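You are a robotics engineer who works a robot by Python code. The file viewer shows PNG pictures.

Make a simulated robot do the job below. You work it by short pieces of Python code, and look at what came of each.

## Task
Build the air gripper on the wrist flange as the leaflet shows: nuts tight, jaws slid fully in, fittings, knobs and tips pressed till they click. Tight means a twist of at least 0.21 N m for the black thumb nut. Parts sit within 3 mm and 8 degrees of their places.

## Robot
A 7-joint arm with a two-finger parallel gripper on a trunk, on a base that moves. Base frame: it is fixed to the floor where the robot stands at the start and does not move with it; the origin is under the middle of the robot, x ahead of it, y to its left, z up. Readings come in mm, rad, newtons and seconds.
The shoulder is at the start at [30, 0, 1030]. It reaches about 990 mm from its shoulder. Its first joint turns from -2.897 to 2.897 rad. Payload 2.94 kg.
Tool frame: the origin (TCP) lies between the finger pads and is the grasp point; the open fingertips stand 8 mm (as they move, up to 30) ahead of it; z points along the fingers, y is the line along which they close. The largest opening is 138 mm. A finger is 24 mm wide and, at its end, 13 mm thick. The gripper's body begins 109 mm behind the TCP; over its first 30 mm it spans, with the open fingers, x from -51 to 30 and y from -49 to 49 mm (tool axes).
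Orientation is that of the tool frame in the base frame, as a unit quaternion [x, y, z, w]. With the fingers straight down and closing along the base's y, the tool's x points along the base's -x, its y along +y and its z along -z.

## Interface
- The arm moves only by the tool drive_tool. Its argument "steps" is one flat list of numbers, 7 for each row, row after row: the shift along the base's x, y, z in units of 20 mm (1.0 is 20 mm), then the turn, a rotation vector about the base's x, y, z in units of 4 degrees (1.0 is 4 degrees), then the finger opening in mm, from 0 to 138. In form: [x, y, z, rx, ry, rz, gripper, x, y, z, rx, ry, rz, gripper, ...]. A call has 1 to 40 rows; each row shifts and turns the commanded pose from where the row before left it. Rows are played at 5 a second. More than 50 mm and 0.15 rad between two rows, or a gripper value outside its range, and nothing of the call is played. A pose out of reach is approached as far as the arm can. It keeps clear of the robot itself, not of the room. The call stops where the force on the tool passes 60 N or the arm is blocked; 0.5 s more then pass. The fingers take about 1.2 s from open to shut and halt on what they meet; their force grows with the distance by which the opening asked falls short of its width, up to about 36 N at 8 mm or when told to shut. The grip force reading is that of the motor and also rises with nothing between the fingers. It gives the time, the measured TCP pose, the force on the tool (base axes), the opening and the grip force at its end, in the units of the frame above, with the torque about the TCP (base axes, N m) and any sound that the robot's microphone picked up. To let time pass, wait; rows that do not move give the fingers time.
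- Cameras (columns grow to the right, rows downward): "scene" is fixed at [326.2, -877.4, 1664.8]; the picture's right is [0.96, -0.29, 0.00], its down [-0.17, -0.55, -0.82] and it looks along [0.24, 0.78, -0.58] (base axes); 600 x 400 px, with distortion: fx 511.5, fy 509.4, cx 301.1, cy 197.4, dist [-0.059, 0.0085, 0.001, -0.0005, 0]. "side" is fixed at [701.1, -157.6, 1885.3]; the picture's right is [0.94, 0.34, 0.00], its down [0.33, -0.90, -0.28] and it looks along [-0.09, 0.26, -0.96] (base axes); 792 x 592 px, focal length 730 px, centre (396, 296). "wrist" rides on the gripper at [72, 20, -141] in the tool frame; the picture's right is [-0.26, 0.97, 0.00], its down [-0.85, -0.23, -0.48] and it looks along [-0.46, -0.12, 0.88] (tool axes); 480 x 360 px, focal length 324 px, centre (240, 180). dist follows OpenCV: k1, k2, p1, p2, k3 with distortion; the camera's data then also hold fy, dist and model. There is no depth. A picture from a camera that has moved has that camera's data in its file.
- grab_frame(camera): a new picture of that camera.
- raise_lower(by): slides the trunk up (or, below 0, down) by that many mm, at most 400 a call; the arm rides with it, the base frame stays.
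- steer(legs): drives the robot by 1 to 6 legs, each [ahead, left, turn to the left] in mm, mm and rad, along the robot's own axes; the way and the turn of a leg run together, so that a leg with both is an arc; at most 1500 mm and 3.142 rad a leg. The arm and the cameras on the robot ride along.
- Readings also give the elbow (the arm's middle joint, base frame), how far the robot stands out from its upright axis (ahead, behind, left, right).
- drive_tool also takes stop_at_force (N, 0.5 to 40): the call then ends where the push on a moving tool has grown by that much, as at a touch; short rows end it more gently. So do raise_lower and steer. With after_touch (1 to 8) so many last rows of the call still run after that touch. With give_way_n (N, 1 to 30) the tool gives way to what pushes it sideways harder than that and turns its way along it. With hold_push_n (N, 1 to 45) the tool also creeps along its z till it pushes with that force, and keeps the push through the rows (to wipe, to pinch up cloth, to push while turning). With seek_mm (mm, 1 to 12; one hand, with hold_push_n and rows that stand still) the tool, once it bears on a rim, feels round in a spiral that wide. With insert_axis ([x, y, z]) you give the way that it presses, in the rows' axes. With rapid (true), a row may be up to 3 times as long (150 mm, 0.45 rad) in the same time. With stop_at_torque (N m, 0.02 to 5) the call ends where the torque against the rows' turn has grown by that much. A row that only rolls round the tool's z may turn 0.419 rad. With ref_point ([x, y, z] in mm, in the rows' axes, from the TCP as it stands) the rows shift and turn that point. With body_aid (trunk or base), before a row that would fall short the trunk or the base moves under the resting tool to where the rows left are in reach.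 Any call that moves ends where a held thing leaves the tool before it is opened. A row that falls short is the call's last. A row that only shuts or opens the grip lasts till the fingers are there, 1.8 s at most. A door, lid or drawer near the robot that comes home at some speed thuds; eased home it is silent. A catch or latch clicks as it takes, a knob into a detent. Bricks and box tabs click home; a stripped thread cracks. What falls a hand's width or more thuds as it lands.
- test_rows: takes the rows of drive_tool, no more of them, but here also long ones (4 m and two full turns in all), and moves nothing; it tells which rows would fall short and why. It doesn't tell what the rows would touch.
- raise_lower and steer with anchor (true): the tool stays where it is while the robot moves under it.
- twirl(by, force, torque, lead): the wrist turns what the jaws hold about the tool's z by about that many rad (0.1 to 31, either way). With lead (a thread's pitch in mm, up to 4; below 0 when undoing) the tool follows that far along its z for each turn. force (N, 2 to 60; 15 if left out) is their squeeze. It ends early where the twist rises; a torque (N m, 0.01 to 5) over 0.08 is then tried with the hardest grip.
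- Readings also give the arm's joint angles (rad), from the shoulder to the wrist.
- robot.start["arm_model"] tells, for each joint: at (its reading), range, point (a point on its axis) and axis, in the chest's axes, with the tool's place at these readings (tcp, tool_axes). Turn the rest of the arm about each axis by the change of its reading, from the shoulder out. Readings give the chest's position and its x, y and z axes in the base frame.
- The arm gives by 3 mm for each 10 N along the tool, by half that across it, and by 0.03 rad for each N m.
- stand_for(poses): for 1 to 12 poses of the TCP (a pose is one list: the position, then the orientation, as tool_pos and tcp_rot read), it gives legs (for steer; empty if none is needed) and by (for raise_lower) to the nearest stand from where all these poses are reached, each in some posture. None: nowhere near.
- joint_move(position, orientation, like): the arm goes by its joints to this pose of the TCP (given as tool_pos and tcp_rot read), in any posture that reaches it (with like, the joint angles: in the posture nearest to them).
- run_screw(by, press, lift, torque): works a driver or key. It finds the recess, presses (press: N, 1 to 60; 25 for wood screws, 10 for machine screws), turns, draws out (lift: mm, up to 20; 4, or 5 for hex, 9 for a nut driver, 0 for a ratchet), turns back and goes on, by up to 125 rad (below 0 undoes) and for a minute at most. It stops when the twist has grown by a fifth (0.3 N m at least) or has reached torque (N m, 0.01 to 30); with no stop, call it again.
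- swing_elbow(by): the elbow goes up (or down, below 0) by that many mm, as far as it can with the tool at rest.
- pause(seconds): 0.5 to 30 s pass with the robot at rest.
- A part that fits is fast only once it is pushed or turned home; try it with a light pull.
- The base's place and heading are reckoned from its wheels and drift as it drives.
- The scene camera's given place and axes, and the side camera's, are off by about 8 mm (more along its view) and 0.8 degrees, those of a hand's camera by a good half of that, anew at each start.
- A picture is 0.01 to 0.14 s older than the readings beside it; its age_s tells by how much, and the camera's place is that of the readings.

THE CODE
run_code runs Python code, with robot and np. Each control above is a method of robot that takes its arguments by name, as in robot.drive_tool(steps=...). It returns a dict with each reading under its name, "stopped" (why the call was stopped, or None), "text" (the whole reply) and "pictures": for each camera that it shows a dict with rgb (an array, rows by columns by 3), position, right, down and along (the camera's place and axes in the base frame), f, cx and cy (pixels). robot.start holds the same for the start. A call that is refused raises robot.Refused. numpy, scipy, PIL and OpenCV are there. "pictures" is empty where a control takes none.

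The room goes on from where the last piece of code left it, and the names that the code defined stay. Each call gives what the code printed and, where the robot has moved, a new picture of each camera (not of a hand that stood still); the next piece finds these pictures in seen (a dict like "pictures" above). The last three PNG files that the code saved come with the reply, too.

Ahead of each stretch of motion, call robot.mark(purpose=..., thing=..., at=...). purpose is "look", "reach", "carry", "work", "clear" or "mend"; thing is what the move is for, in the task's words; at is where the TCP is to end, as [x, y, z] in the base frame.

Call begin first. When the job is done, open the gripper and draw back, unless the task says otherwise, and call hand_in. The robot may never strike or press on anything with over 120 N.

Request:
begin()

```text
The code runs in /workdir/runs/start0.
time_s: 0.0
tool_pos: [261.3, -239.3, 1130.4]
tcp_rot: [0.0, 1.0, 0.0, 0.0]
wrist_force: [0.1, 1.2, 0.2]
moment: [-0.05, -0.01, 0.02]
opening: 138.1
gripper_force: 0.1
joint angles: [0.738, -0.148, -0.056, 1.782, -0.009, 1.506, -0.792]
elbow: [13.0, 13.8, 1389.7]
trunk travel left (down, up): [-250.0, 204.0]
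robot x, y, heading: [0.5, 3.9, 0.003]
stands out: [312.0, 283.0, 283.0, 332.0]
chest position: [0.8, -1.0, 1030.0]
chest axes: [[1.0, 0.0, 0.0], [0.0, 1.0, 0.0], [0.0, 0.0, 1.0]]
at 0 s; pictures: scene, wrist, side
```

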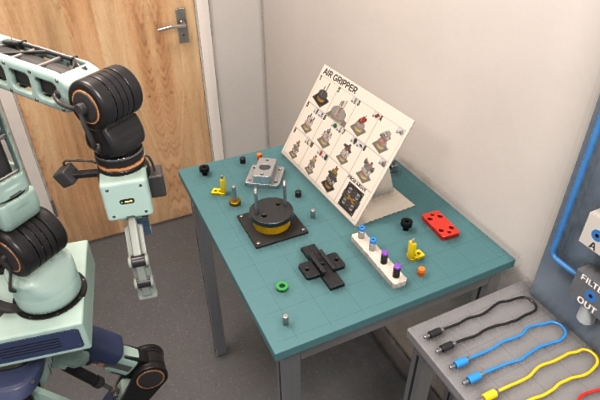

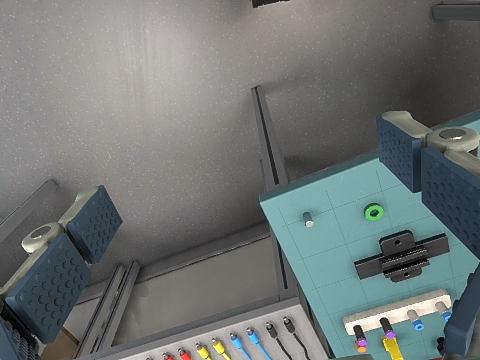

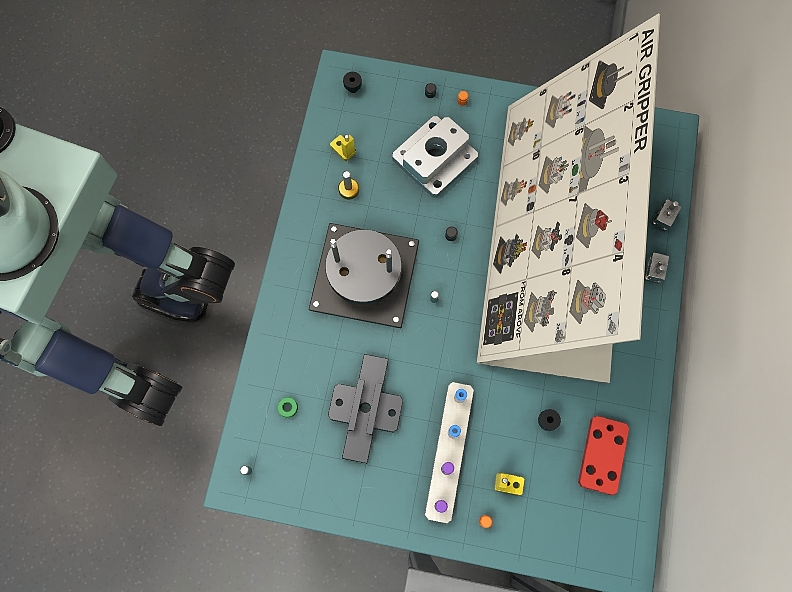

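```python
from PIL import Image
import cv2, json
S=robot.start
print(S.keys())
for k,v in S['pictures'].items():
    print(k,{a:(b if a!='rgb' else b.shape) for a,b in v.items()})
print(S['arm_model'])
def up(img,box,k,name):
    x0,y0,x1,y1=box
    im=Image.fromarray(np.asarray(img).astype(np.uint8)).crop(box).resize(((x1-x0)*k,(y1-y0)*k),Image.LANCZOS)
    im.save(name); return im
P=S['pictures']
up(P['scene']['rgb'],(270,55,430,235),6,'a.png')
up(P['side']['rgb'],(470,10,690,390),4,'b.png')
```

```text
dict_keys(['stopped', 'text', 'time_s', 'tool_pos', 'tcp_rot', 'wrist_force', 'moment', 'opening', 'gripper_force', 'joint angles', 'elbow', 'trunk travel left (down, up)', 'robot x, y, heading', 'stands out', 'chest position', 'chest axes', 'pictures', 'arm_model'])
scene {'position': array([ 326.2, -877.4, 1664.8]), 'right': array([ 0.9561, -0.2932,  0.    ]), 'down': array([-0.1686, -0.5498, -0.8181]), 'along': array([ 0.2399,  0.7821, -0.5751]), 'f': 511.5, 'cx': 301.1, 'cy': 197.4, 'fy': 509.4, 'dist': array([-0.059 ,  0.0085,  0.001 , -0.0005,  0.    ]), 'model': 'radial', 'age_s': 0.031, 'rgb': (400, 600, 3)}
wrist {'position': array([ 189.2, -219.6, 1271.8]), 'right': array([2.612e-01, 9.653e-01, 4.000e-04]), 'down': array([ 0.8487, -0.2299,  0.4762]), 'along': array([ 0.4597, -0.1241, -0.8793]), 'f': 324.2, 'cx': 240.0, 'cy': 180.0, 'age_s': 0.047, 'rgb': (360, 480, 3)}
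side {'position': array([ 701.1, -157.6, 1885.3]), 'right': array([0.9406, 0.3395, 0.    ]), 'down': array([ 0.3263, -0.9042, -0.2757]), 'along': array([-0.0936,  0.2593, -0.9612]), 'f': 729.8, 'cx': 396.0, 'cy': 296.0, 'age_s': 0.022, 'rgb': (592, 792, 3)}
{'at': [0.73862, -0.148, -0.05515, 1.78268, -0.0082, 1.50692, -0.79273], 'range': [[-2.86234, 2.86234], [-1.46608, 2.05949], [-2.56563, 2.56563], [0.03491, 2.56563], [-2.86234, 2.86234], [-2.00713, 2.00713], [-3.00197, 3.00197]], 'point': [[30.0, 0.0, -140.0], [30.0, 0.0, 0.0], [18.2, 10.7, 106.8], [14.4, 11.6, 361.1], [94.2, -69.7, 388.1], [261.0, -238.9, 372.8], [261.0, -238.9, 302.8]], 'axis': [[0.0, 0.0, -1.0], [0.6733, 0.7394, 0.0], [-0.1091, 0.0993, 0.9891], [0.7125, 0.7016, 0.0081], [0.7006, -0.7107, -0.064], [0.7122, 0.702, -0.0001], [-0.0001, -0.0001, -1.0]], 'slides': [False, False, False, False, False, False, False], 'tcp': [260.9, -238.9, 100.8], 'tool_axes': [[-1.0, -0.0001, 0.0001], [-0.0001, 1.0, -0.0001], [-0.0001, -0.0001, -1.0]]}
at 0 s; pictures: a.png, b.png
```

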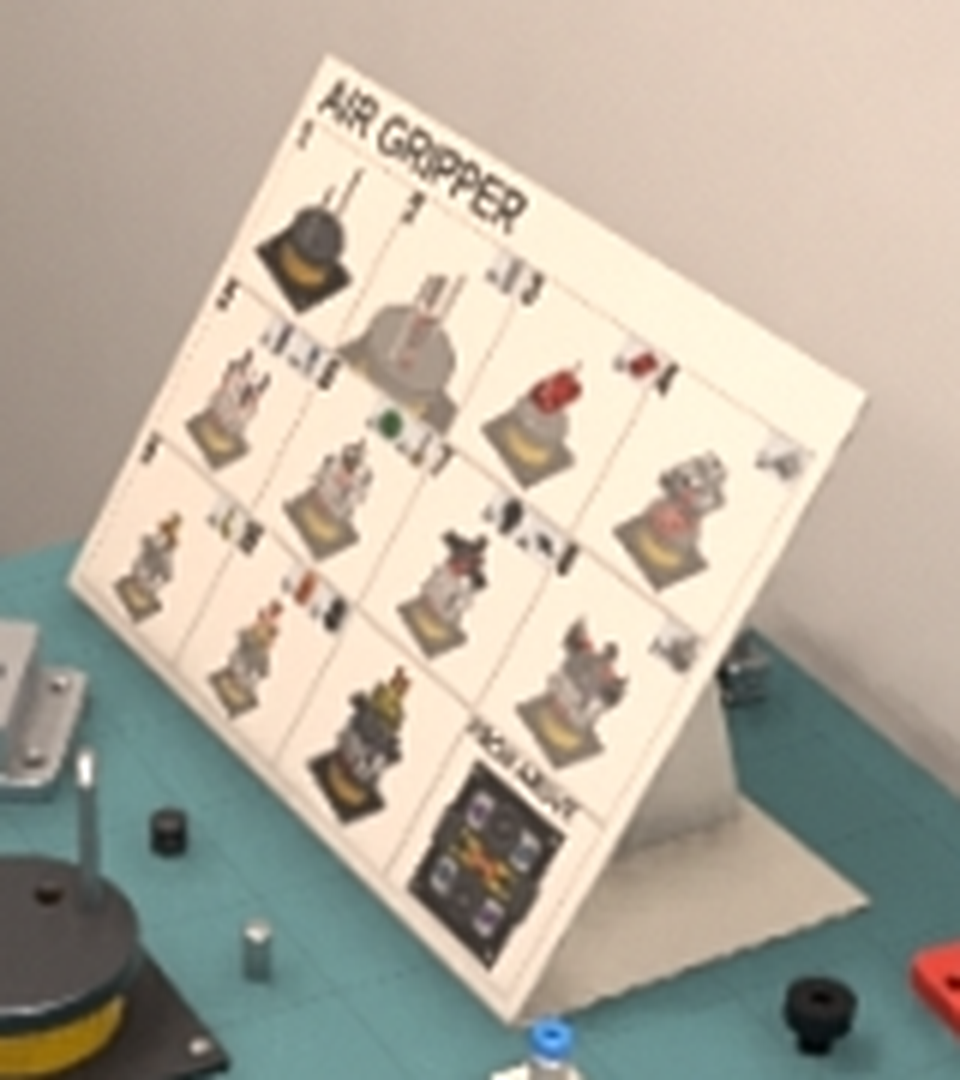

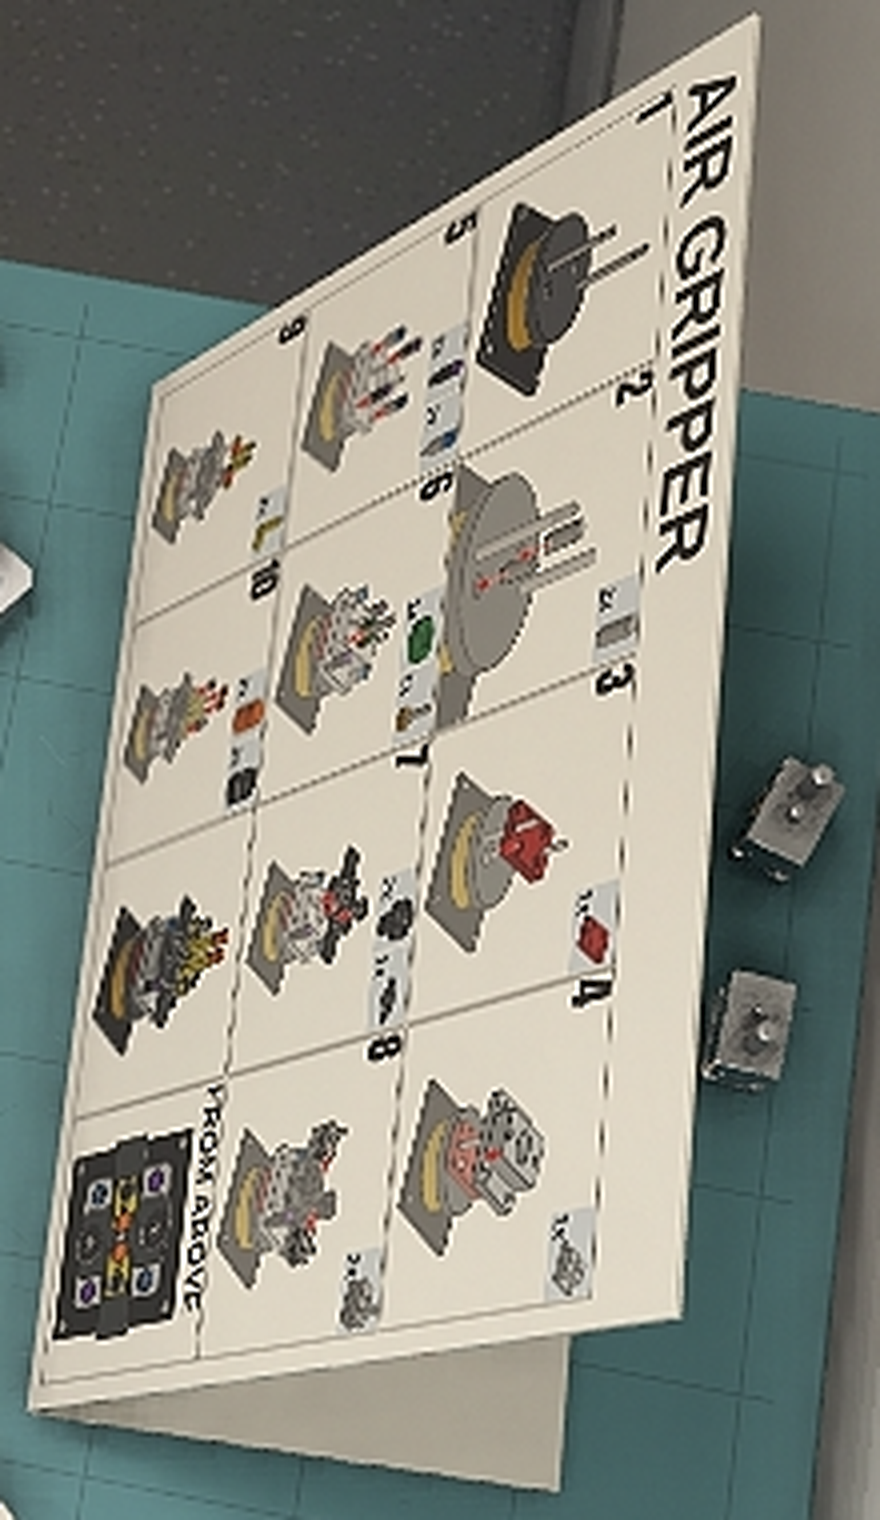

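```python
def avg(cam,n=8):
    fr=[robot.grab_frame(camera=cam) for i in range(n)]
    c=dict(fr[-1]['pictures'][cam])
    c['rgb']=np.mean([f['pictures'][cam]['rgb'].astype(float) for f in fr],0)
    return c
side0=avg('side',10); scene0=avg('scene',10)
def u8(a): return np.clip(a,0,255).astype(np.uint8)
src=np.float32([[659,13.5],[640.5,339.5],[477,362],[508.5,105.5]])
W,H=1600,1200
M=cv2.getPerspectiveTransform(src,np.float32([[0,0],[W,0],[W,H],[0,H]]))
r=cv2.warpPerspective(side0['rgb'].astype(np.float32),M,(W,H),flags=cv2.INTER_CUBIC)
Image.fromarray(u8(r)).save('a.png')
up(u8(side0['rgb']),(290,50,500,340),5,'b.png')
up(u8(side0['rgb']),(220,340,660,550),4,'c.png')
```

```text
at 0 s; pictures: a.png, b.png, c.png
```

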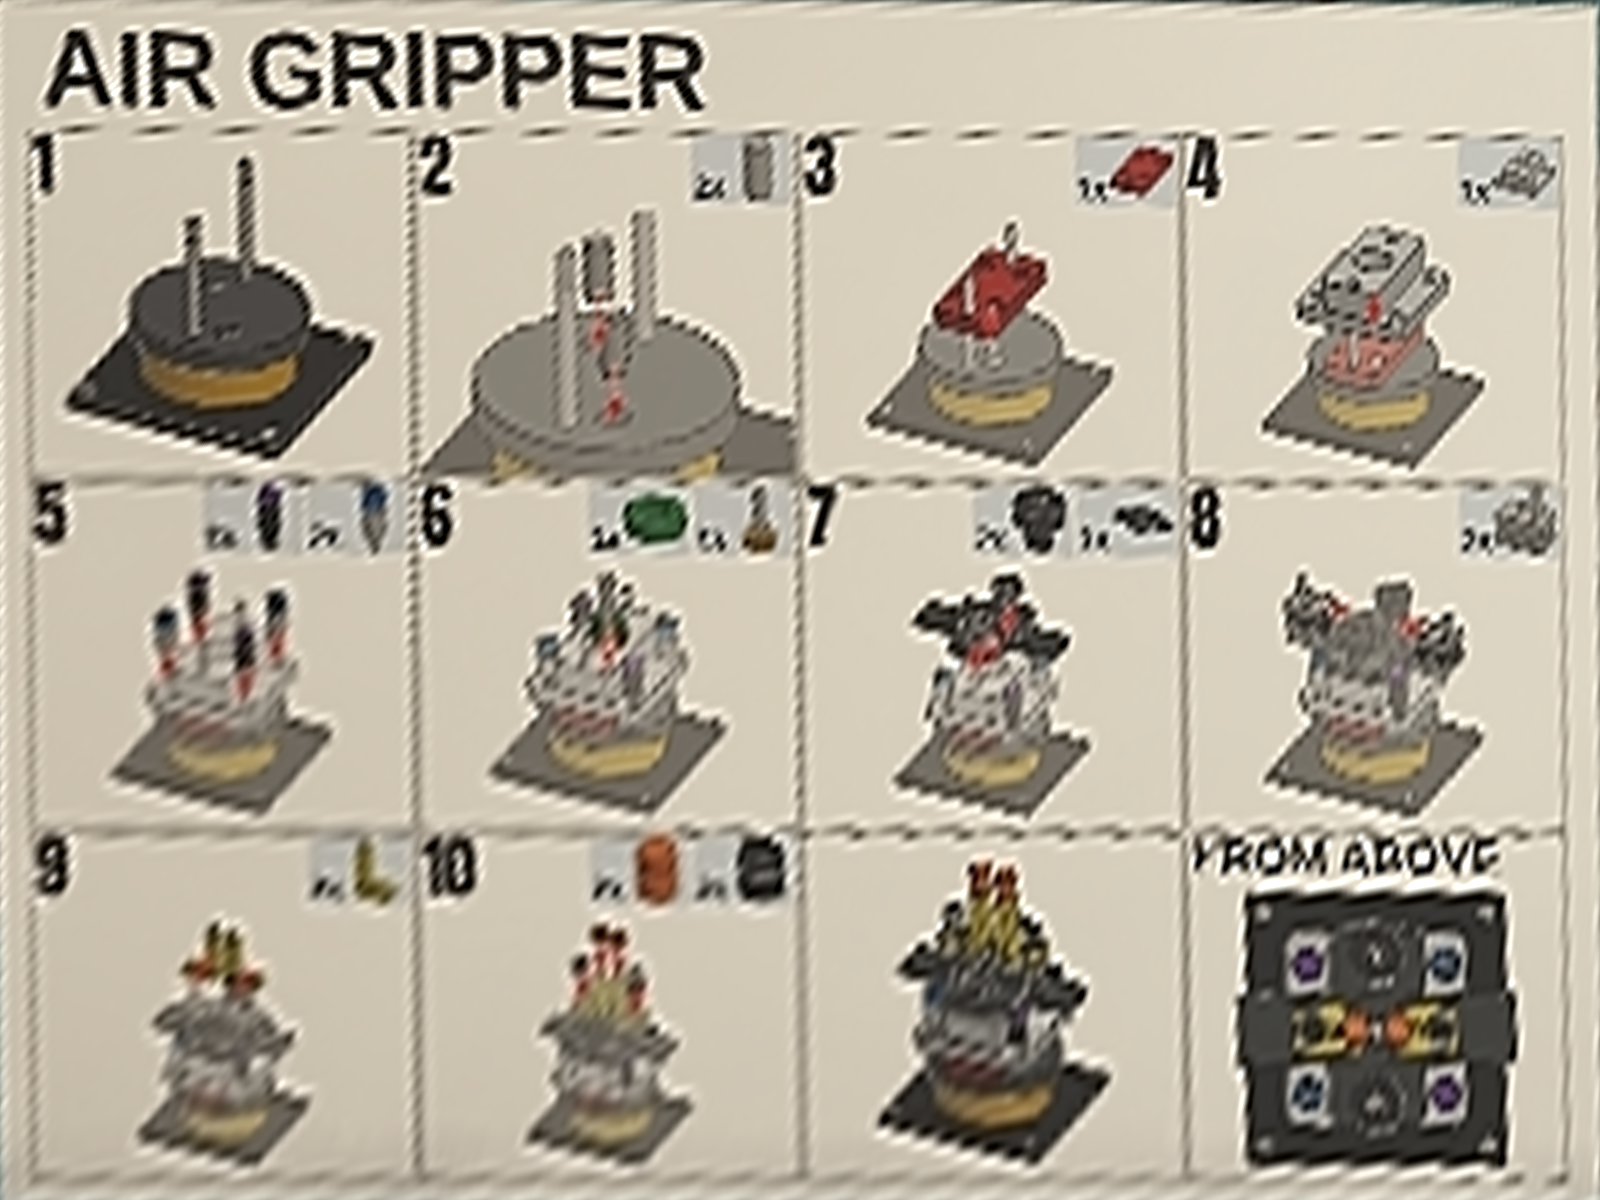

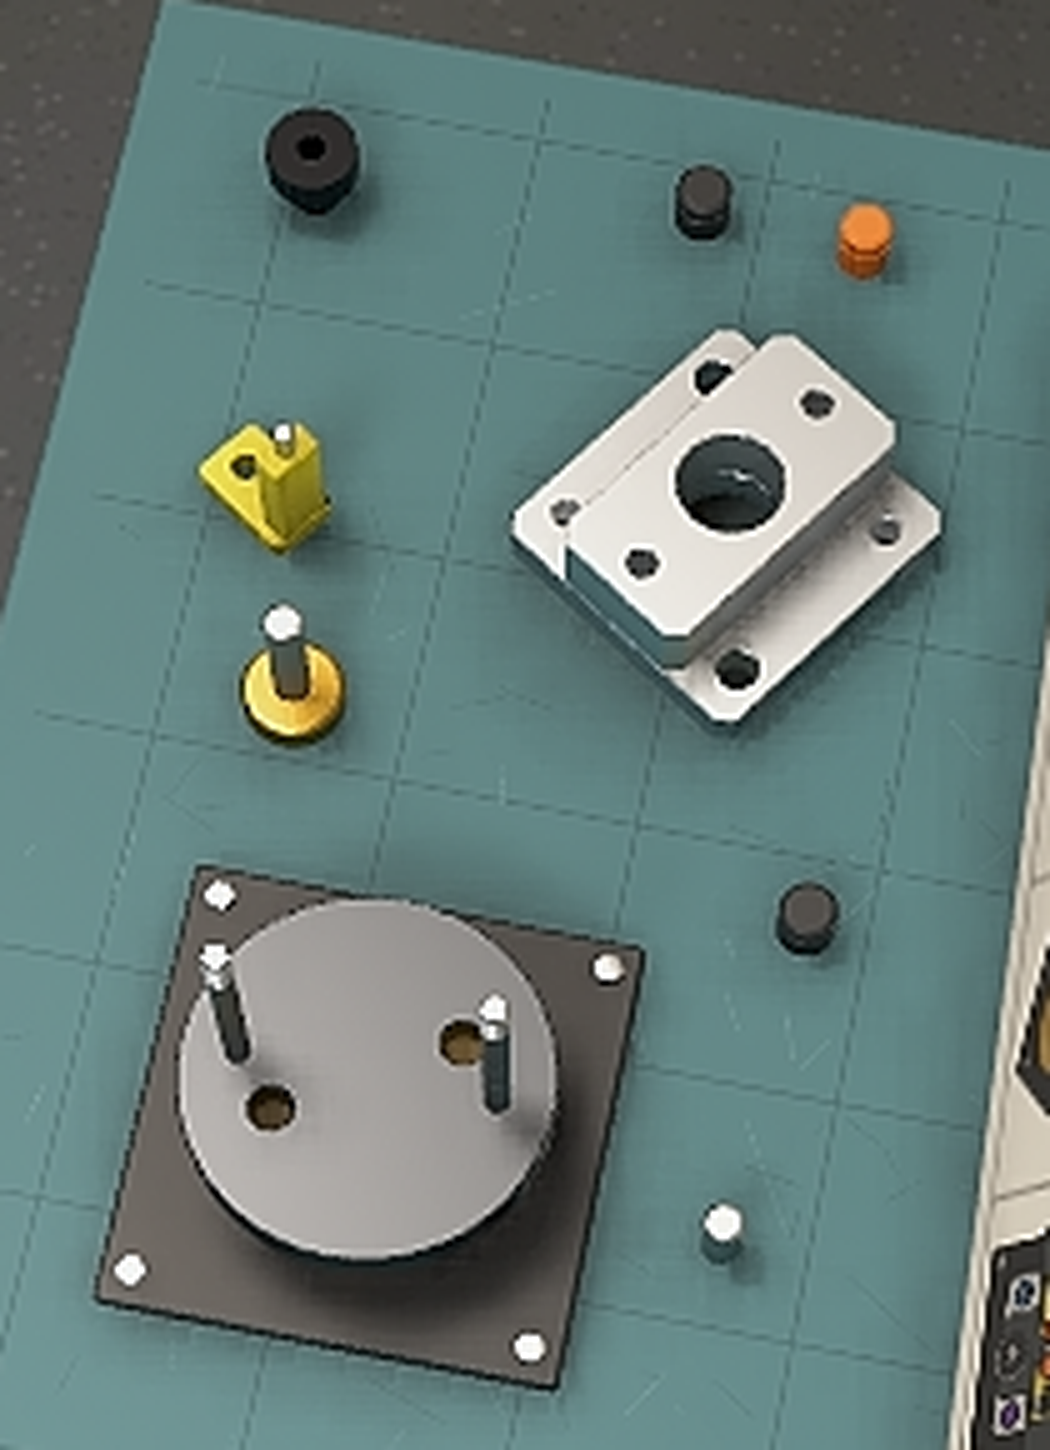

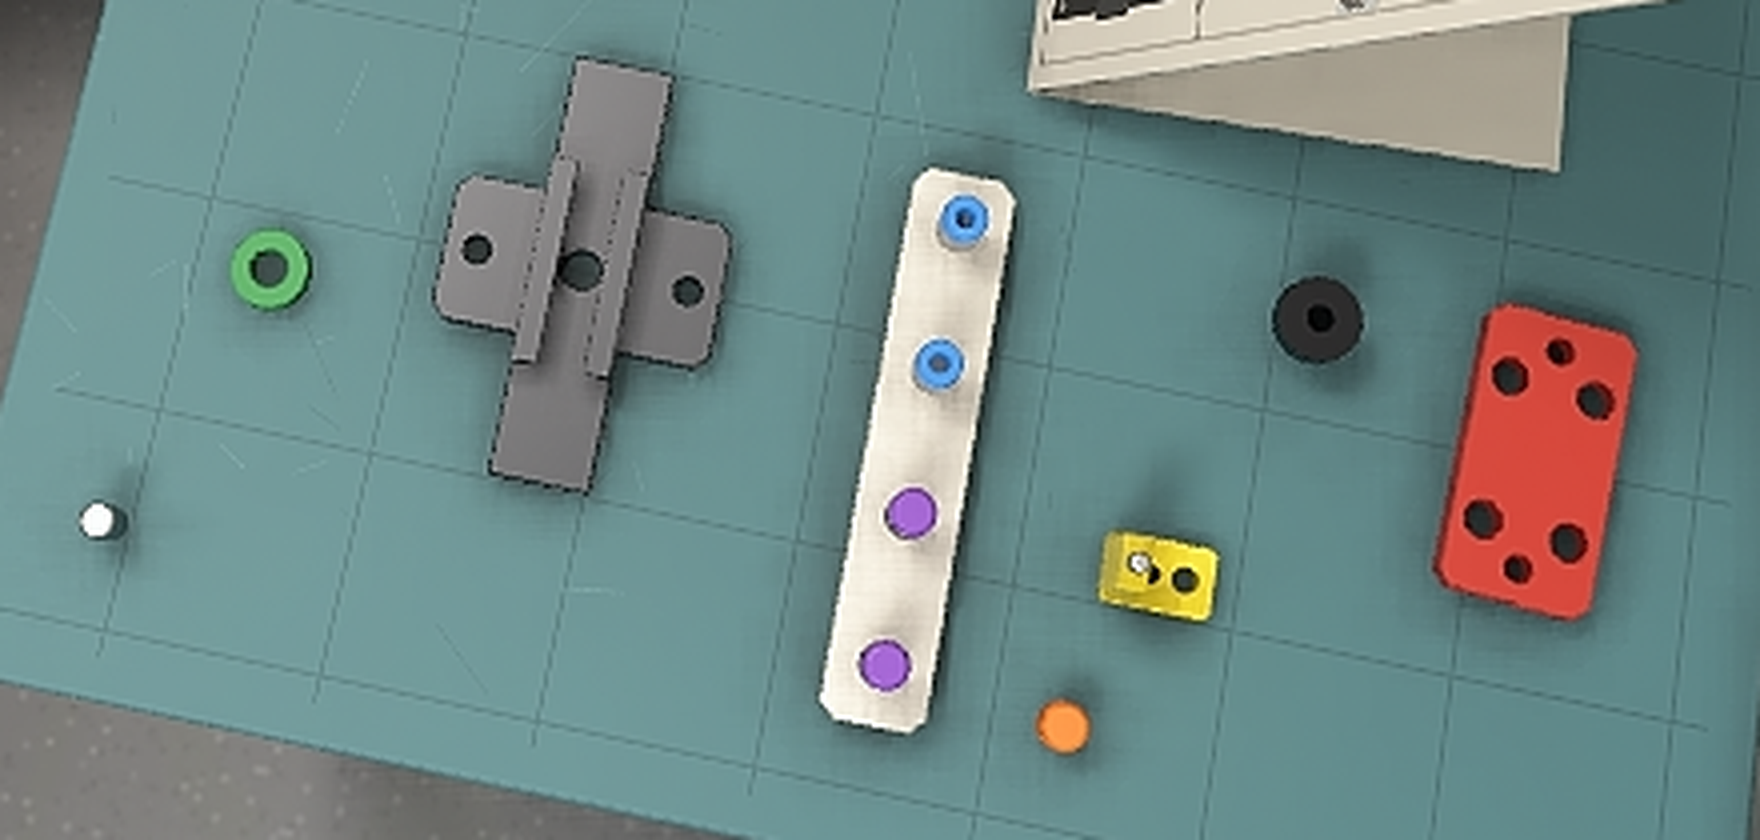

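```python
def zoom(c,box,k,name,step=10,gamma=1.0,marks=None):
    img=c['rgb'] if isinstance(c,dict) else c
    img=u8(255*(np.clip(np.asarray(img,float),0,255)/255)**gamma)
    x0,y0,x1,y1=[int(round(b)) for b in box]
    im=Image.fromarray(img).crop((x0,y0,x1,y1)).resize(((x1-x0)*k,(y1-y0)*k),Image.BICUBIC)
    a=np.array(im)
    # ticks at pixel centres
    for x in range((x0//step+1)*step,x1,step):
        X=int((x-x0+0.5)*k); cv2.line(a,(X,0),(X,8),(255,255,0),1); cv2.putText(a,str(x),(X-12,20),0,0.38,(255,255,0),1)
    for y in range((y0//step+1)*step,y1,step):
        Y=int((y-y0+0.5)*k); cv2.line(a,(0,Y),(8,Y),(255,255,0),1); cv2.putText(a,str(y),(10,Y+4),0,0.38,(255,255,0),1)
    if marks is not None:
        for m in marks:
            m=np.atleast_2d(m); q=((m-[x0,y0]+0.5)*k)
            if len(q)==1: cv2.drawMarker(a,tuple(int(round(v)) for v in q[0]),(255,0,255),cv2.MARKER_CROSS,9,1)
            else: cv2.polylines(a,[np.round(q*16).astype(np.int32)],False,(255,0,255),1,cv2.LINE_AA,4)
    if name: Image.fromarray(a).save(name)
    return a
zoom(scene0,(175,140,335,260),9,'a.png',gamma=0.8)
zoom(scene0,(265,195,470,340),7,'b.png',gamma=0.8)
zoom(side0,(635,185,700,295),10,'c.png',gamma=0.7)
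```

```text
at 0 s; pictures: a.png, b.png, c.png
```

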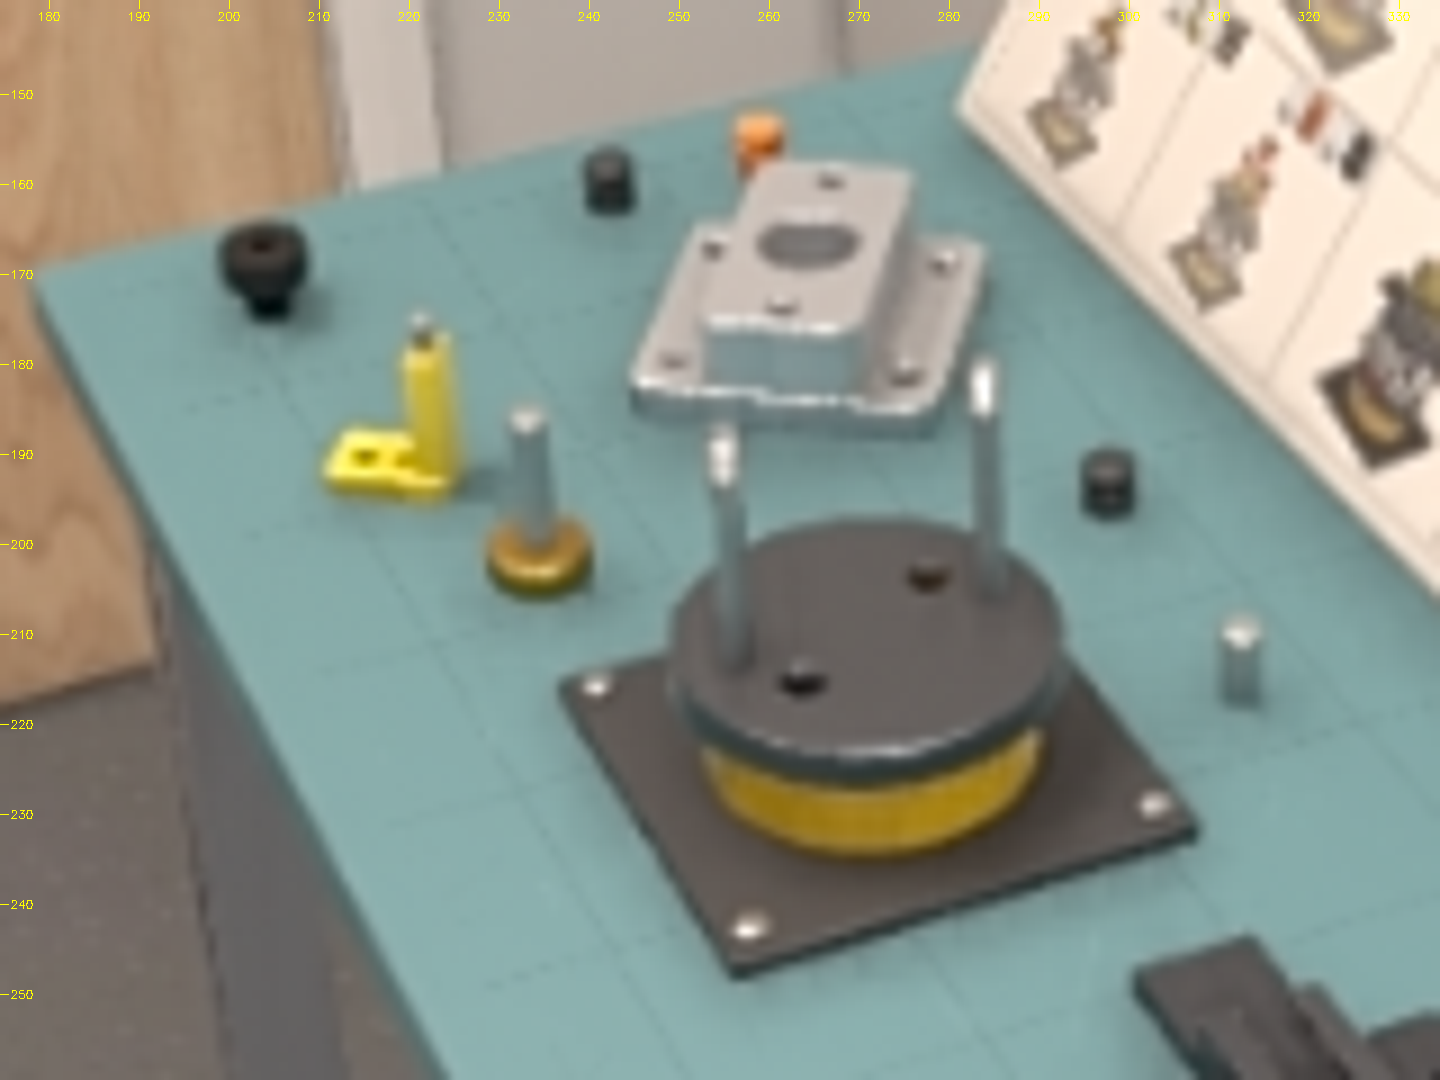

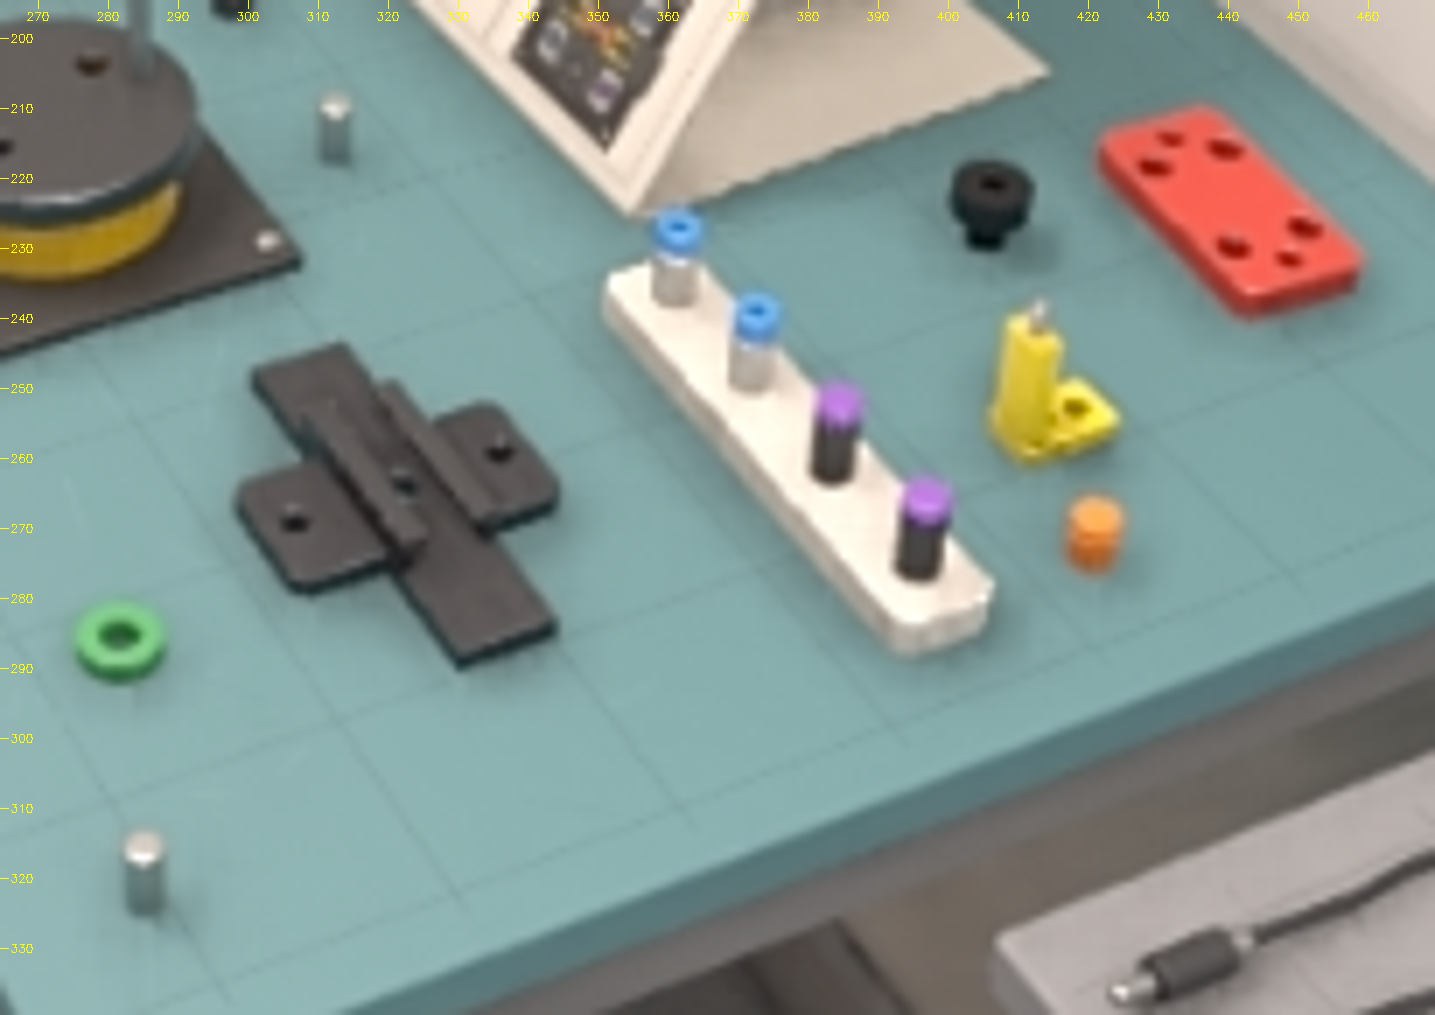

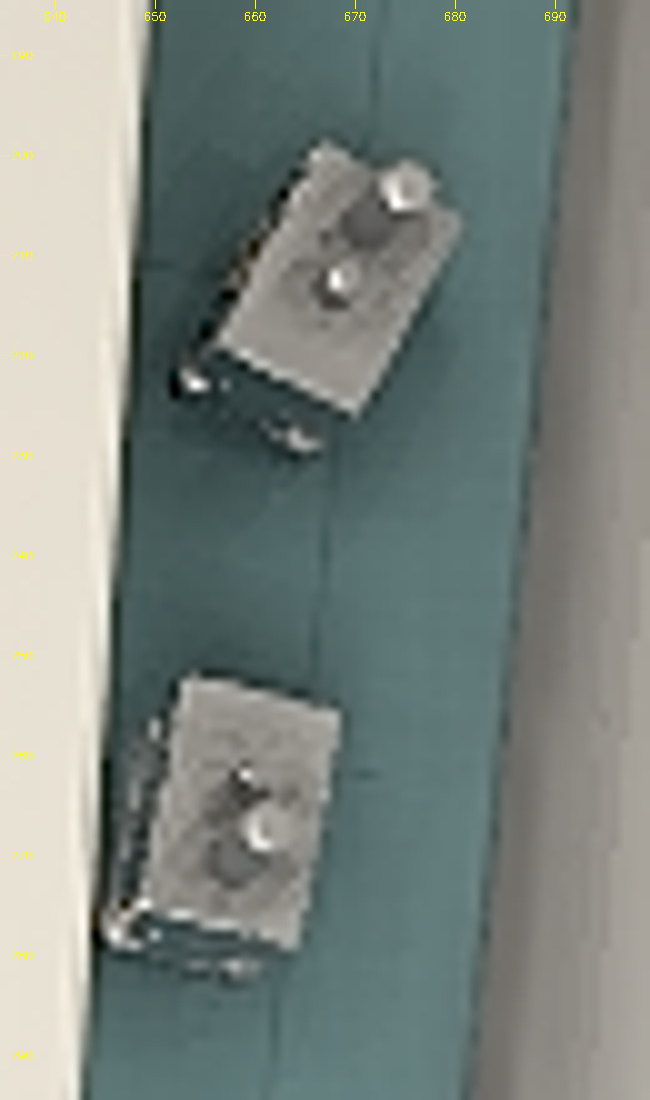

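```python
from scipy.spatial.transform import Rotation as Rot
from scipy.optimize import least_squares
np.set_printoptions(precision=2,suppress=True,linewidth=160)
def camR(c):
    R=np.array([c['right'],c['down'],c['along']],float).T
    U,_,Vt=np.linalg.svd(R); return U@Vt
def proj(c,X):
    X=np.asarray(X,float); q=(X-c['position'])@camR(c)
    x=q[...,0]/q[...,2]; y=q[...,1]/q[...,2]
    if 'dist' in c:
        k1,k2,p1,p2,k3=c['dist']; r2=x*x+y*y; g=1+k1*r2+k2*r2**2+k3*r2**3
        x,y=x*g+2*p1*x*y+p2*(r2+2*x*x), y*g+p1*(r2+2*y*y)+2*p2*x*y
    return np.stack([c['f']*x+c['cx']-PO,c.get('fy',c['f'])*y+c['cy']-PO],-1)
PO=0.5   # pixel-centre convention (pixel index i has centre i+0.5 in cx units)
def ray(c,uv):
    x=(uv[0]+PO-c['cx'])/c['f']; y=(uv[1]+PO-c['cy'])/c.get('fy',c['f'])
    if 'dist' in c:
        x,y=cv2.undistortPoints(np.array([[[x,y]]]),np.eye(3),np.array(c['dist']))[0,0]
    d=camR(c)@np.array([x,y,1.]); return d/np.linalg.norm(d)
def onz(c,uv,z):
    d=ray(c,uv); return c['position']+d*(z-c['position'][2])/d[2]
def tri(obs):
    A=np.zeros((3,3));b=np.zeros(3)
    for c,uv in obs:
        d=ray(c,uv);Pm=np.eye(3)-np.outer(d,d);A+=Pm;b+=Pm@c['position']
    X=np.linalg.solve(A,b)
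    return X,[np.round(proj(c,X)-uv,2) for c,uv in obs]
def Z(x0,y0,k): return lambda X,Y:(x0+X/k-0.5,y0+Y/k-0.5)
sa=Z(175,140,9); sb=Z(265,195,7); da=Z(290,50,5); db=Z(220,340,4)
pairs={
'screwNW':(sa(597,685),da(219,894)),'screwSW':(sa(749,929),da(130,1270)),'screwSE':(sa(1154,804),da(529,1347)),
'holeW':(sa(802,683),da(271,1108)),'holeE':(sa(927,577),da(463,1042)),
'studWtop':(sa(722,432),da(214,956)),'studEtop':(sa(983,365),da(493,1008)),
'dowel1':(sa(1240,631),da(722,1223)),'dowel2':(sb(144,847),db(97,521)),
'piston':(sa(527,417),da(283,621)),'nut1':(sa(262,246),da(311,148)),'nut2':(sb(993,184),db(1321,319)),
'knob1':(sa(608,162),da(704,190)),'knob2':(sa(1108,465),da(808,910)),'tip1':(sa(759,127),da(866,229)),'tip2':(sb(1097,513),db(1064,726)),
'bore':(sa(808,244),da(730,483)),'bodyh1':(sa(829,181),da(817,403)),'bodyh2':(sa(781,308),da(642,563)),
'bodyc1':(sa(712,250),da(713,377)),'bodyc2':(sa(674,361),da(566,512)),'bodyc3':(sa(905,376),da(737,668)),'bodyc4':(sa(942,264),da(885,530)),
'fing1pin':(sa(421,320),da(284,433)),'fing1hole':(sa(367,457),da(244,466)),'fing2pin':(sb(1040,306),db(1139,563)),'fing2hole':(sb(1075,407),db(1184,580)),
'ring':(sb(120,634),db(269,268)),'railW':(sb(295,522),db(477,249)),'railE':(sb(500,452),db(688,291)),'railC':(sb(405,485),db(581,270)),
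'blue1':(sb(679,227),db(965,219)),'blue2':(sb(758,311),db(939,363)),'pur1':(sb(841,399),db(911,513)),'pur2':(sb(927,495),db(885,665)),
'redN':(sb(1171,139),db(1560,351)),'redS':(sb(1289,259),db(1518,568)),'redNW':(sb(1155,167),db(1510,376)),'redNE':(sb(1225,149),db(1595,400)),'redSW':(sb(1233,247),db(1483,519)),'redSE':(sb(1305,227),db(1568,542)),
'leafBR':(sb(632,216),db(1029,91)),'leafBL':(sa(955,106),(508.5,105.5)),'leafTL':((324.0,63.5),(659,13.5)),'leafTR':((414.5,121),(640.5,339.5)),'standR':(sb(1050,70),db(1559,171)),
'tableNW':(sa(33,277),da(163,0)),'tableSW':((276,356),(204,506)),
}
T0={}
for k,(a,b) in pairs.items():
    X,r=tri([(scene0,a),(side0,b)]); T0[k]=X; print(k,X,r)
```

```text
screwNW [483.44 182.6  862.41] [array([-1.99, -0.65]), array([2.56, 2.62])]
screwSW [500.92  65.48 860.34] [array([-2.17, -0.62]), array([2.64, 2.69])]
screwSE [619.22  81.83 863.41] [array([-2.57, -0.61]), array([3.17, 3.33])]
holeW [529.31 113.9  902.57] [array([-2.1 , -0.62]), array([2.67, 2.74])]
holeE [574.09 150.11 904.12] [array([-2.18, -0.61]), array([2.83, 2.93])]
studWtop [514.08 126.27 981.11] [array([-2.05, -0.66]), array([2.75, 2.81])]
studEtop [588.55 137.26 981.22] [array([-2.23, -0.63]), array([3.01, 3.12])]
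dowel1 [660.25 131.16 879.67] [array([-2.52, -0.58]), array([3.22, 3.37])]
dowel2 [ 498.39 -187.12  871.16] [array([-3.06, -0.72]), array([3.24, 3.46])]
piston [480.6  251.66 912.19] [array([-1.75, -0.62]), array([2.36, 2.44])]
nut1 [424.05 417.4  883.88] [array([-1.32, -0.55]), array([1.85, 2.  ])]
nut2 [868.58  15.52 880.38] [array([-3.42, -0.3 ]), array([4.38, 4.71])]
knob1 [543.45 449.02 876.65] [array([-1.47, -0.54]), array([2.06, 2.25])]
knob2 [652.01 233.31 872.36] [array([-2.19, -0.56]), array([2.9 , 3.02])]
tip1 [595.92 451.07 880.01] [array([-1.5 , -0.51]), array([2.12, 2.3 ])]
tip2 [ 828.35 -140.88  870.33] [array([-3.99, -0.33]), array([4.52, 5.35])]
bore [587.21 344.88 897.76] [array([-1.8 , -0.58]), array([2.49, 2.65])]
bodyh1 [602.89 378.5  898.94] [array([-1.62, -0.52]), array([2.26, 2.42])]
bodyh2 [570.78 311.9  896.65] [array([-1.74, -0.56]), array([2.38, 2.51])]
bodyc1 [566.28 391.47 871.4 ] [array([-1.38, -0.46]), array([1.9 , 2.03])]
bodyc2 [539.69 332.84 869.92] [array([-1.76, -0.6 ]), array([2.38, 2.52])]
bodyc3 [606.34 300.52 871.55] [array([-1.91, -0.57]), array([2.57, 2.71])]
bodyc4 [634.04 358.24 873.61] [array([-1.82, -0.54]), array([2.51, 2.65])]
fing1pin [459.63 306.85 916.23] [array([-1.47, -0.56]), array([2.03, 2.13])]
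fing1hole [439.26 317.12 863.51] [array([-1.64, -0.62]), array([2.21, 2.31])]
fing2pin [830.49 -85.45 912.98] [array([-3.82, -0.32]), array([4.61, 5.25])]
fing2hole [853.32 -81.45 859.48] [array([-3.73, -0.31]), array([4.42, 5.03])]
ring [518.24 -87.38 857.07] [array([-2.8 , -0.69]), array([3.14, 3.29])]
railW [585.22 -56.97 859.63] [array([-2.95, -0.66]), array([3.36, 3.61])]
railE [660.06 -45.97 860.75] [array([-3.03, -0.57]), array([3.5 , 3.83])]
railC [623.36 -52.34 861.82] [array([-3.47, -0.72]), array([3.97, 4.32])]
blue1 [741.94   4.01 899.51] [array([-3.11, -0.48]), array([3.83, 4.15])]
blue2 [749.51 -44.81 898.9 ] [array([-3.46, -0.48]), array([4.14, 4.59])]
pur1 [756.59 -94.42 899.48] [array([-3.72, -0.47]), array([4.31, 4.92])]
pur2 [ 764.12 -142.81  897.83] [array([-3.83, -0.43]), array([4.3 , 5.06])]
redN [951.98  34.74 867.93] [array([-3.68, -0.19]), array([4.93, 5.18])]
redS [957.95 -40.24 866.93] [array([-3.86, -0.14]), array([4.97, 5.44])]
redNW [937.76  20.67 868.38] [array([-3.64, -0.21]), array([4.81, 5.1 ])]
redNE [967.57  22.59 868.48] [array([-3.73, -0.16]), array([5.  , 5.26])]
redSW [942.2  -28.61 867.34] [array([-3.76, -0.17]), array([4.84, 5.27])]
redSE [971.8  -26.56 867.82] [array([-4.01, -0.13]), array([5.25, 5.68])]
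leafBR [750.48  61.86 858.82] [array([-2.99, -0.49]), array([3.72, 3.97])]
leafBL [667.96 465.58 867.88] [array([-1.56, -0.47]), array([2.21, 2.37])]
leafTL [ 811.25  486.11 1129.56] [array([-1.59, -0.43]), array([2.73, 2.89])]
leafTR [ 897.05   88.7  1119.15] [array([-3.14, -0.16]), array([5.05, 4.97])]
standR [936.49  97.51 859.59] [array([-3.29, -0.24]), array([4.48, 4.6 ])]
tableNW [351.71 468.54 855.09] [array([-1.38, -0.62]), array([1.94, 2.11])]
tableSW [ 459.91 -252.01  836.39] [array([-3.76, -0.9 ]), array([3.74, 4.04])]
at 0 s; pictures: none, as the robot has not moved
```

```python
zoom(scene0,(0,20,300,400),3,'a.png',step=20,gamma=0.8)
zoom(side0,(0,80,300,460),3,'b.png',step=20,gamma=0.8)
for nm,uv in [('jaw1',(668,212)),('jaw2',(658,265))]:
    print(nm,onz(side0,uv,875))
for uv in [(699,115),(655,585),(204,506),(322.5,50)]: print(uv,onz(side0,uv,855))
def qdown(yaw):
    return (Rot.from_euler('z',yaw,degrees=True)*Rot.from_quat([0,1,0,0])).as_quat().tolist()
for pts in [[(955,-3,865)],[(1000,300,880)],[(955,-3,865),(1000,300,880),(424,417,880),(498,-187,865),(551,132,1050)]]:
    r=robot.stand_for(poses=[list(p)+qdown(0) for p in pts]); print(r)
```

```text
jaw1 [940.47 374.36 875.  ]
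jaw2 [946.93 288.34 875.  ]
(699, 115) [951.29 562.42 855.  ]
(655, 585) [1057.46 -137.05  855.  ]
(204, 506) [ 457.28 -247.25  855.  ]
(322.5, 50) [348.23 470.56 855.  ]
{'stopped': None, 'text': 'legs: None\nby: None', 'legs': None, 'by': None, 'pictures': {}}
{'stopped': None, 'text': 'legs: [[600.0, 750.0, 0.0]]\nby: 100.0', 'legs': [[600.0, 750.0, 0.0]], 'by': 100.0, 'pictures': {}}
{'stopped': None, 'text': 'legs: None\nby: None', 'legs': None, 'by': None, 'pictures': {}}
at 0 s; pictures: scene, wrist, side, a.png, b.png
```

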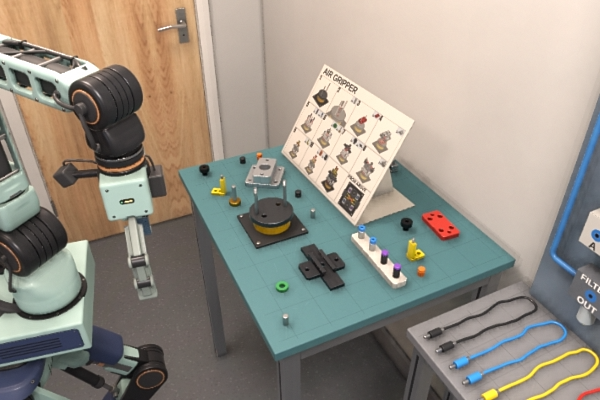

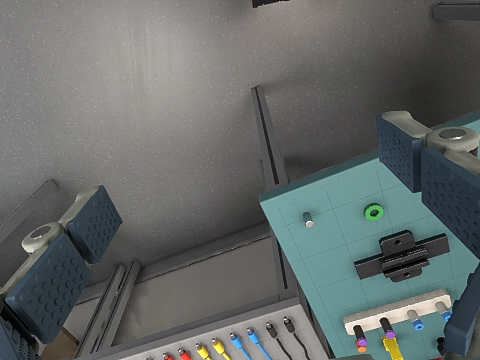

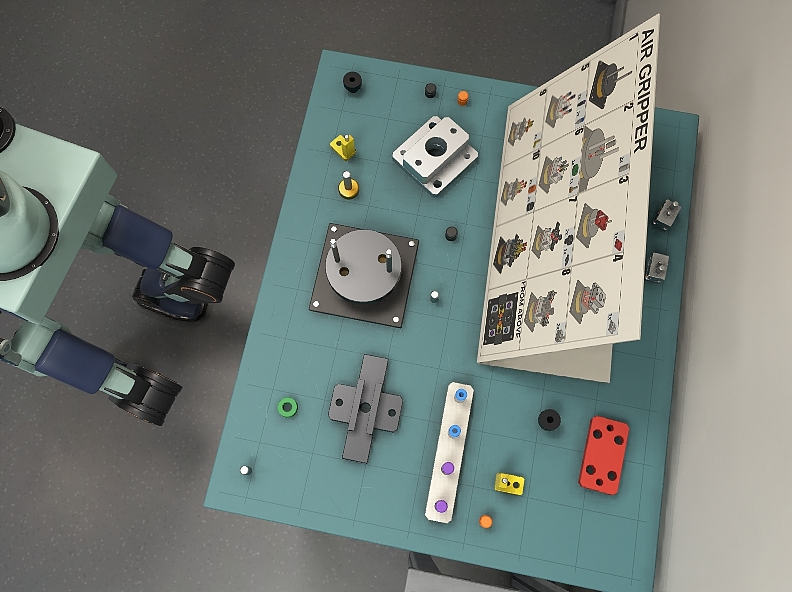

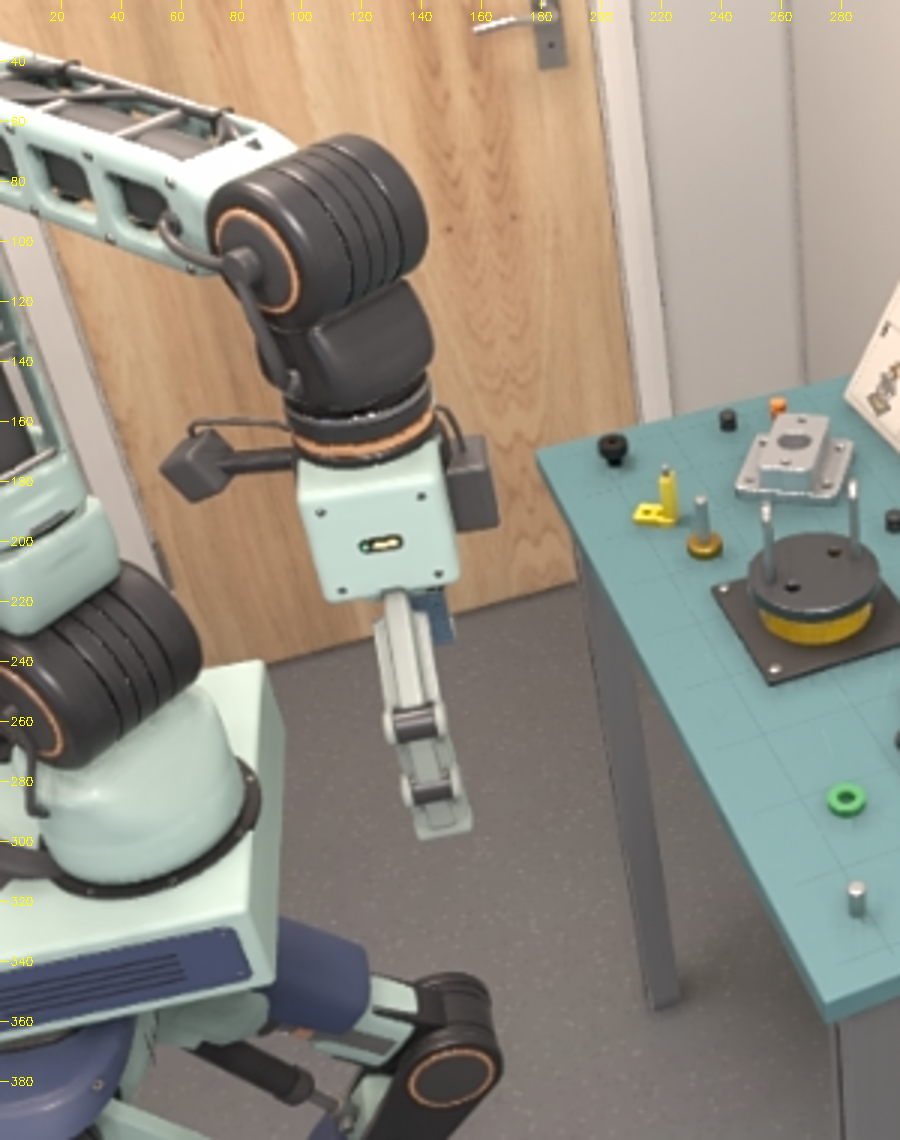

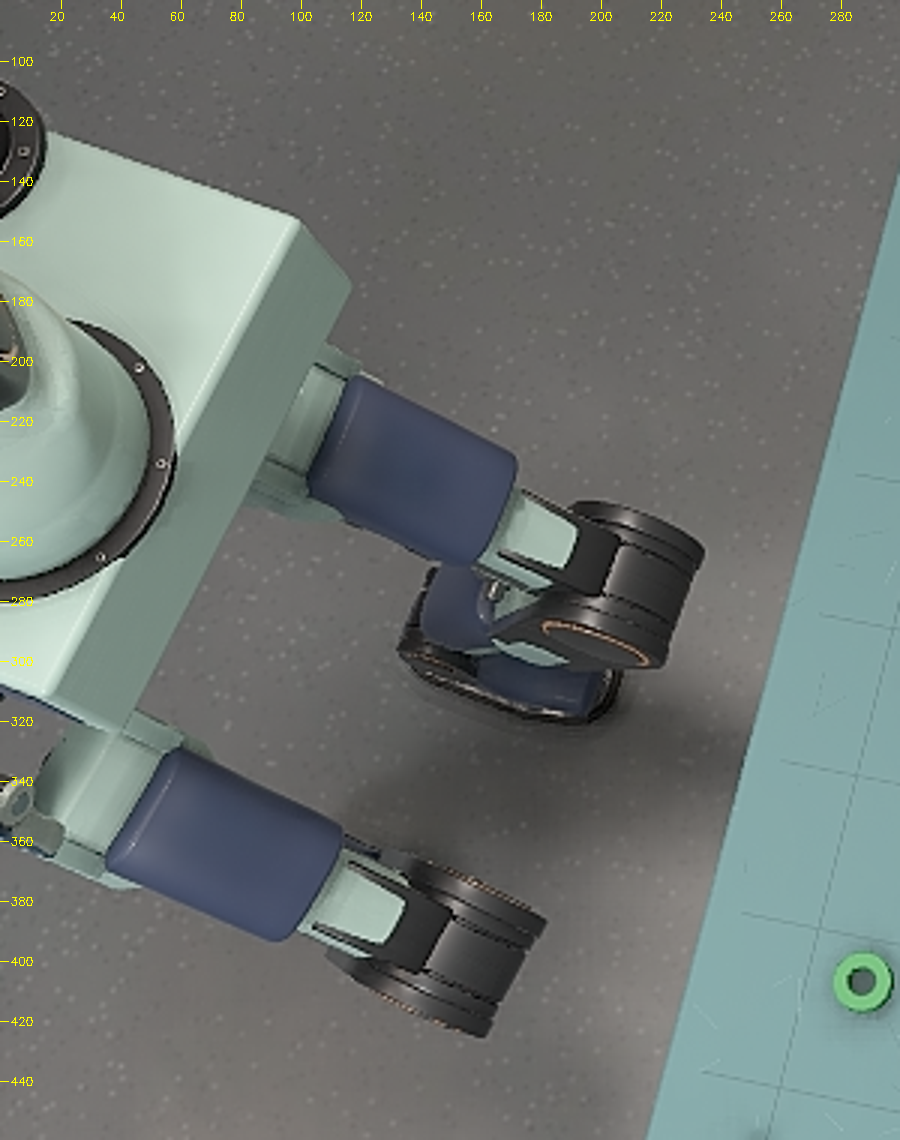

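```python
import time
za=Z(0,20,3); zb=Z(0,80,3)
for k,(a,b) in {'FLtop':(za(263,662),zb(298,217)),'FRtop':(za(245,912),zb(52,690)),'FRbot':(za(272,985),zb(122,735)),'FLbot':(za(285,735),zb(351,287)),
  'thighR':(za(367,975),zb(285,940))}.items():
    print(k,tri([(scene0,a),(side0,b)]))
TH=np.radians(8.6)
def uv_(p): return np.array([p[0]*np.cos(TH)+p[1]*np.sin(TH),-p[0]*np.sin(TH)+p[1]*np.cos(TH)]+list(p[2:]))
print('knee',onz(scene0,za(452,1076),400),onz(scene0,za(452,1076),450),onz(scene0,za(452,1076),500))
print('knee side',[onz(side0,zb(490,1036),z) for z in (400,450,500)])
print('leg foot',uv_(onz(scene0,za(662,1008),0)))
zoom(side0,(560,0,792,200),4,'a.png',step=20,gamma=0.8)
zoom(scene0,(160,160,600,400),3,'b.png',step=20,gamma=0.7)
zoom(S['pictures']['wrist'],(0,0,480,360),3,'c.png',step=20,gamma=0.9)
```

```text
FLtop (array([106.17, 172.79, 878.77]), [array([-1.6 , -0.73]), array([2.19, 1.92])])
FRtop (array([100.68, -89.59, 869.91]), [array([-1.73, -0.67]), array([2.14, 1.65])])
FRbot (array([101.75, -93.6 , 797.28]), [array([-1.45, -0.52]), array([1.7 , 1.35])])
FLbot (array([105.78, 170.29, 801.58]), [array([-1.61, -0.69]), array([2.1 , 1.86])])
thighR (array([ 204.29, -151.07,  827.53]), [array([15.21,  3.79]), array([-17.7 , -12.63])])
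knee [173.3   99.56 400.  ] [179.35  60.94 450.  ] [185.39  22.32 500.  ]
knee side [array([ 207.55, -171.05,  400.  ]), array([ 224.16, -170.6 ,  450.  ]), array([ 240.78, -170.14,  500.  ])]
leg foot [458.81 372.48   0.  ]
at 0 s; pictures: a.png, b.png, c.png
```

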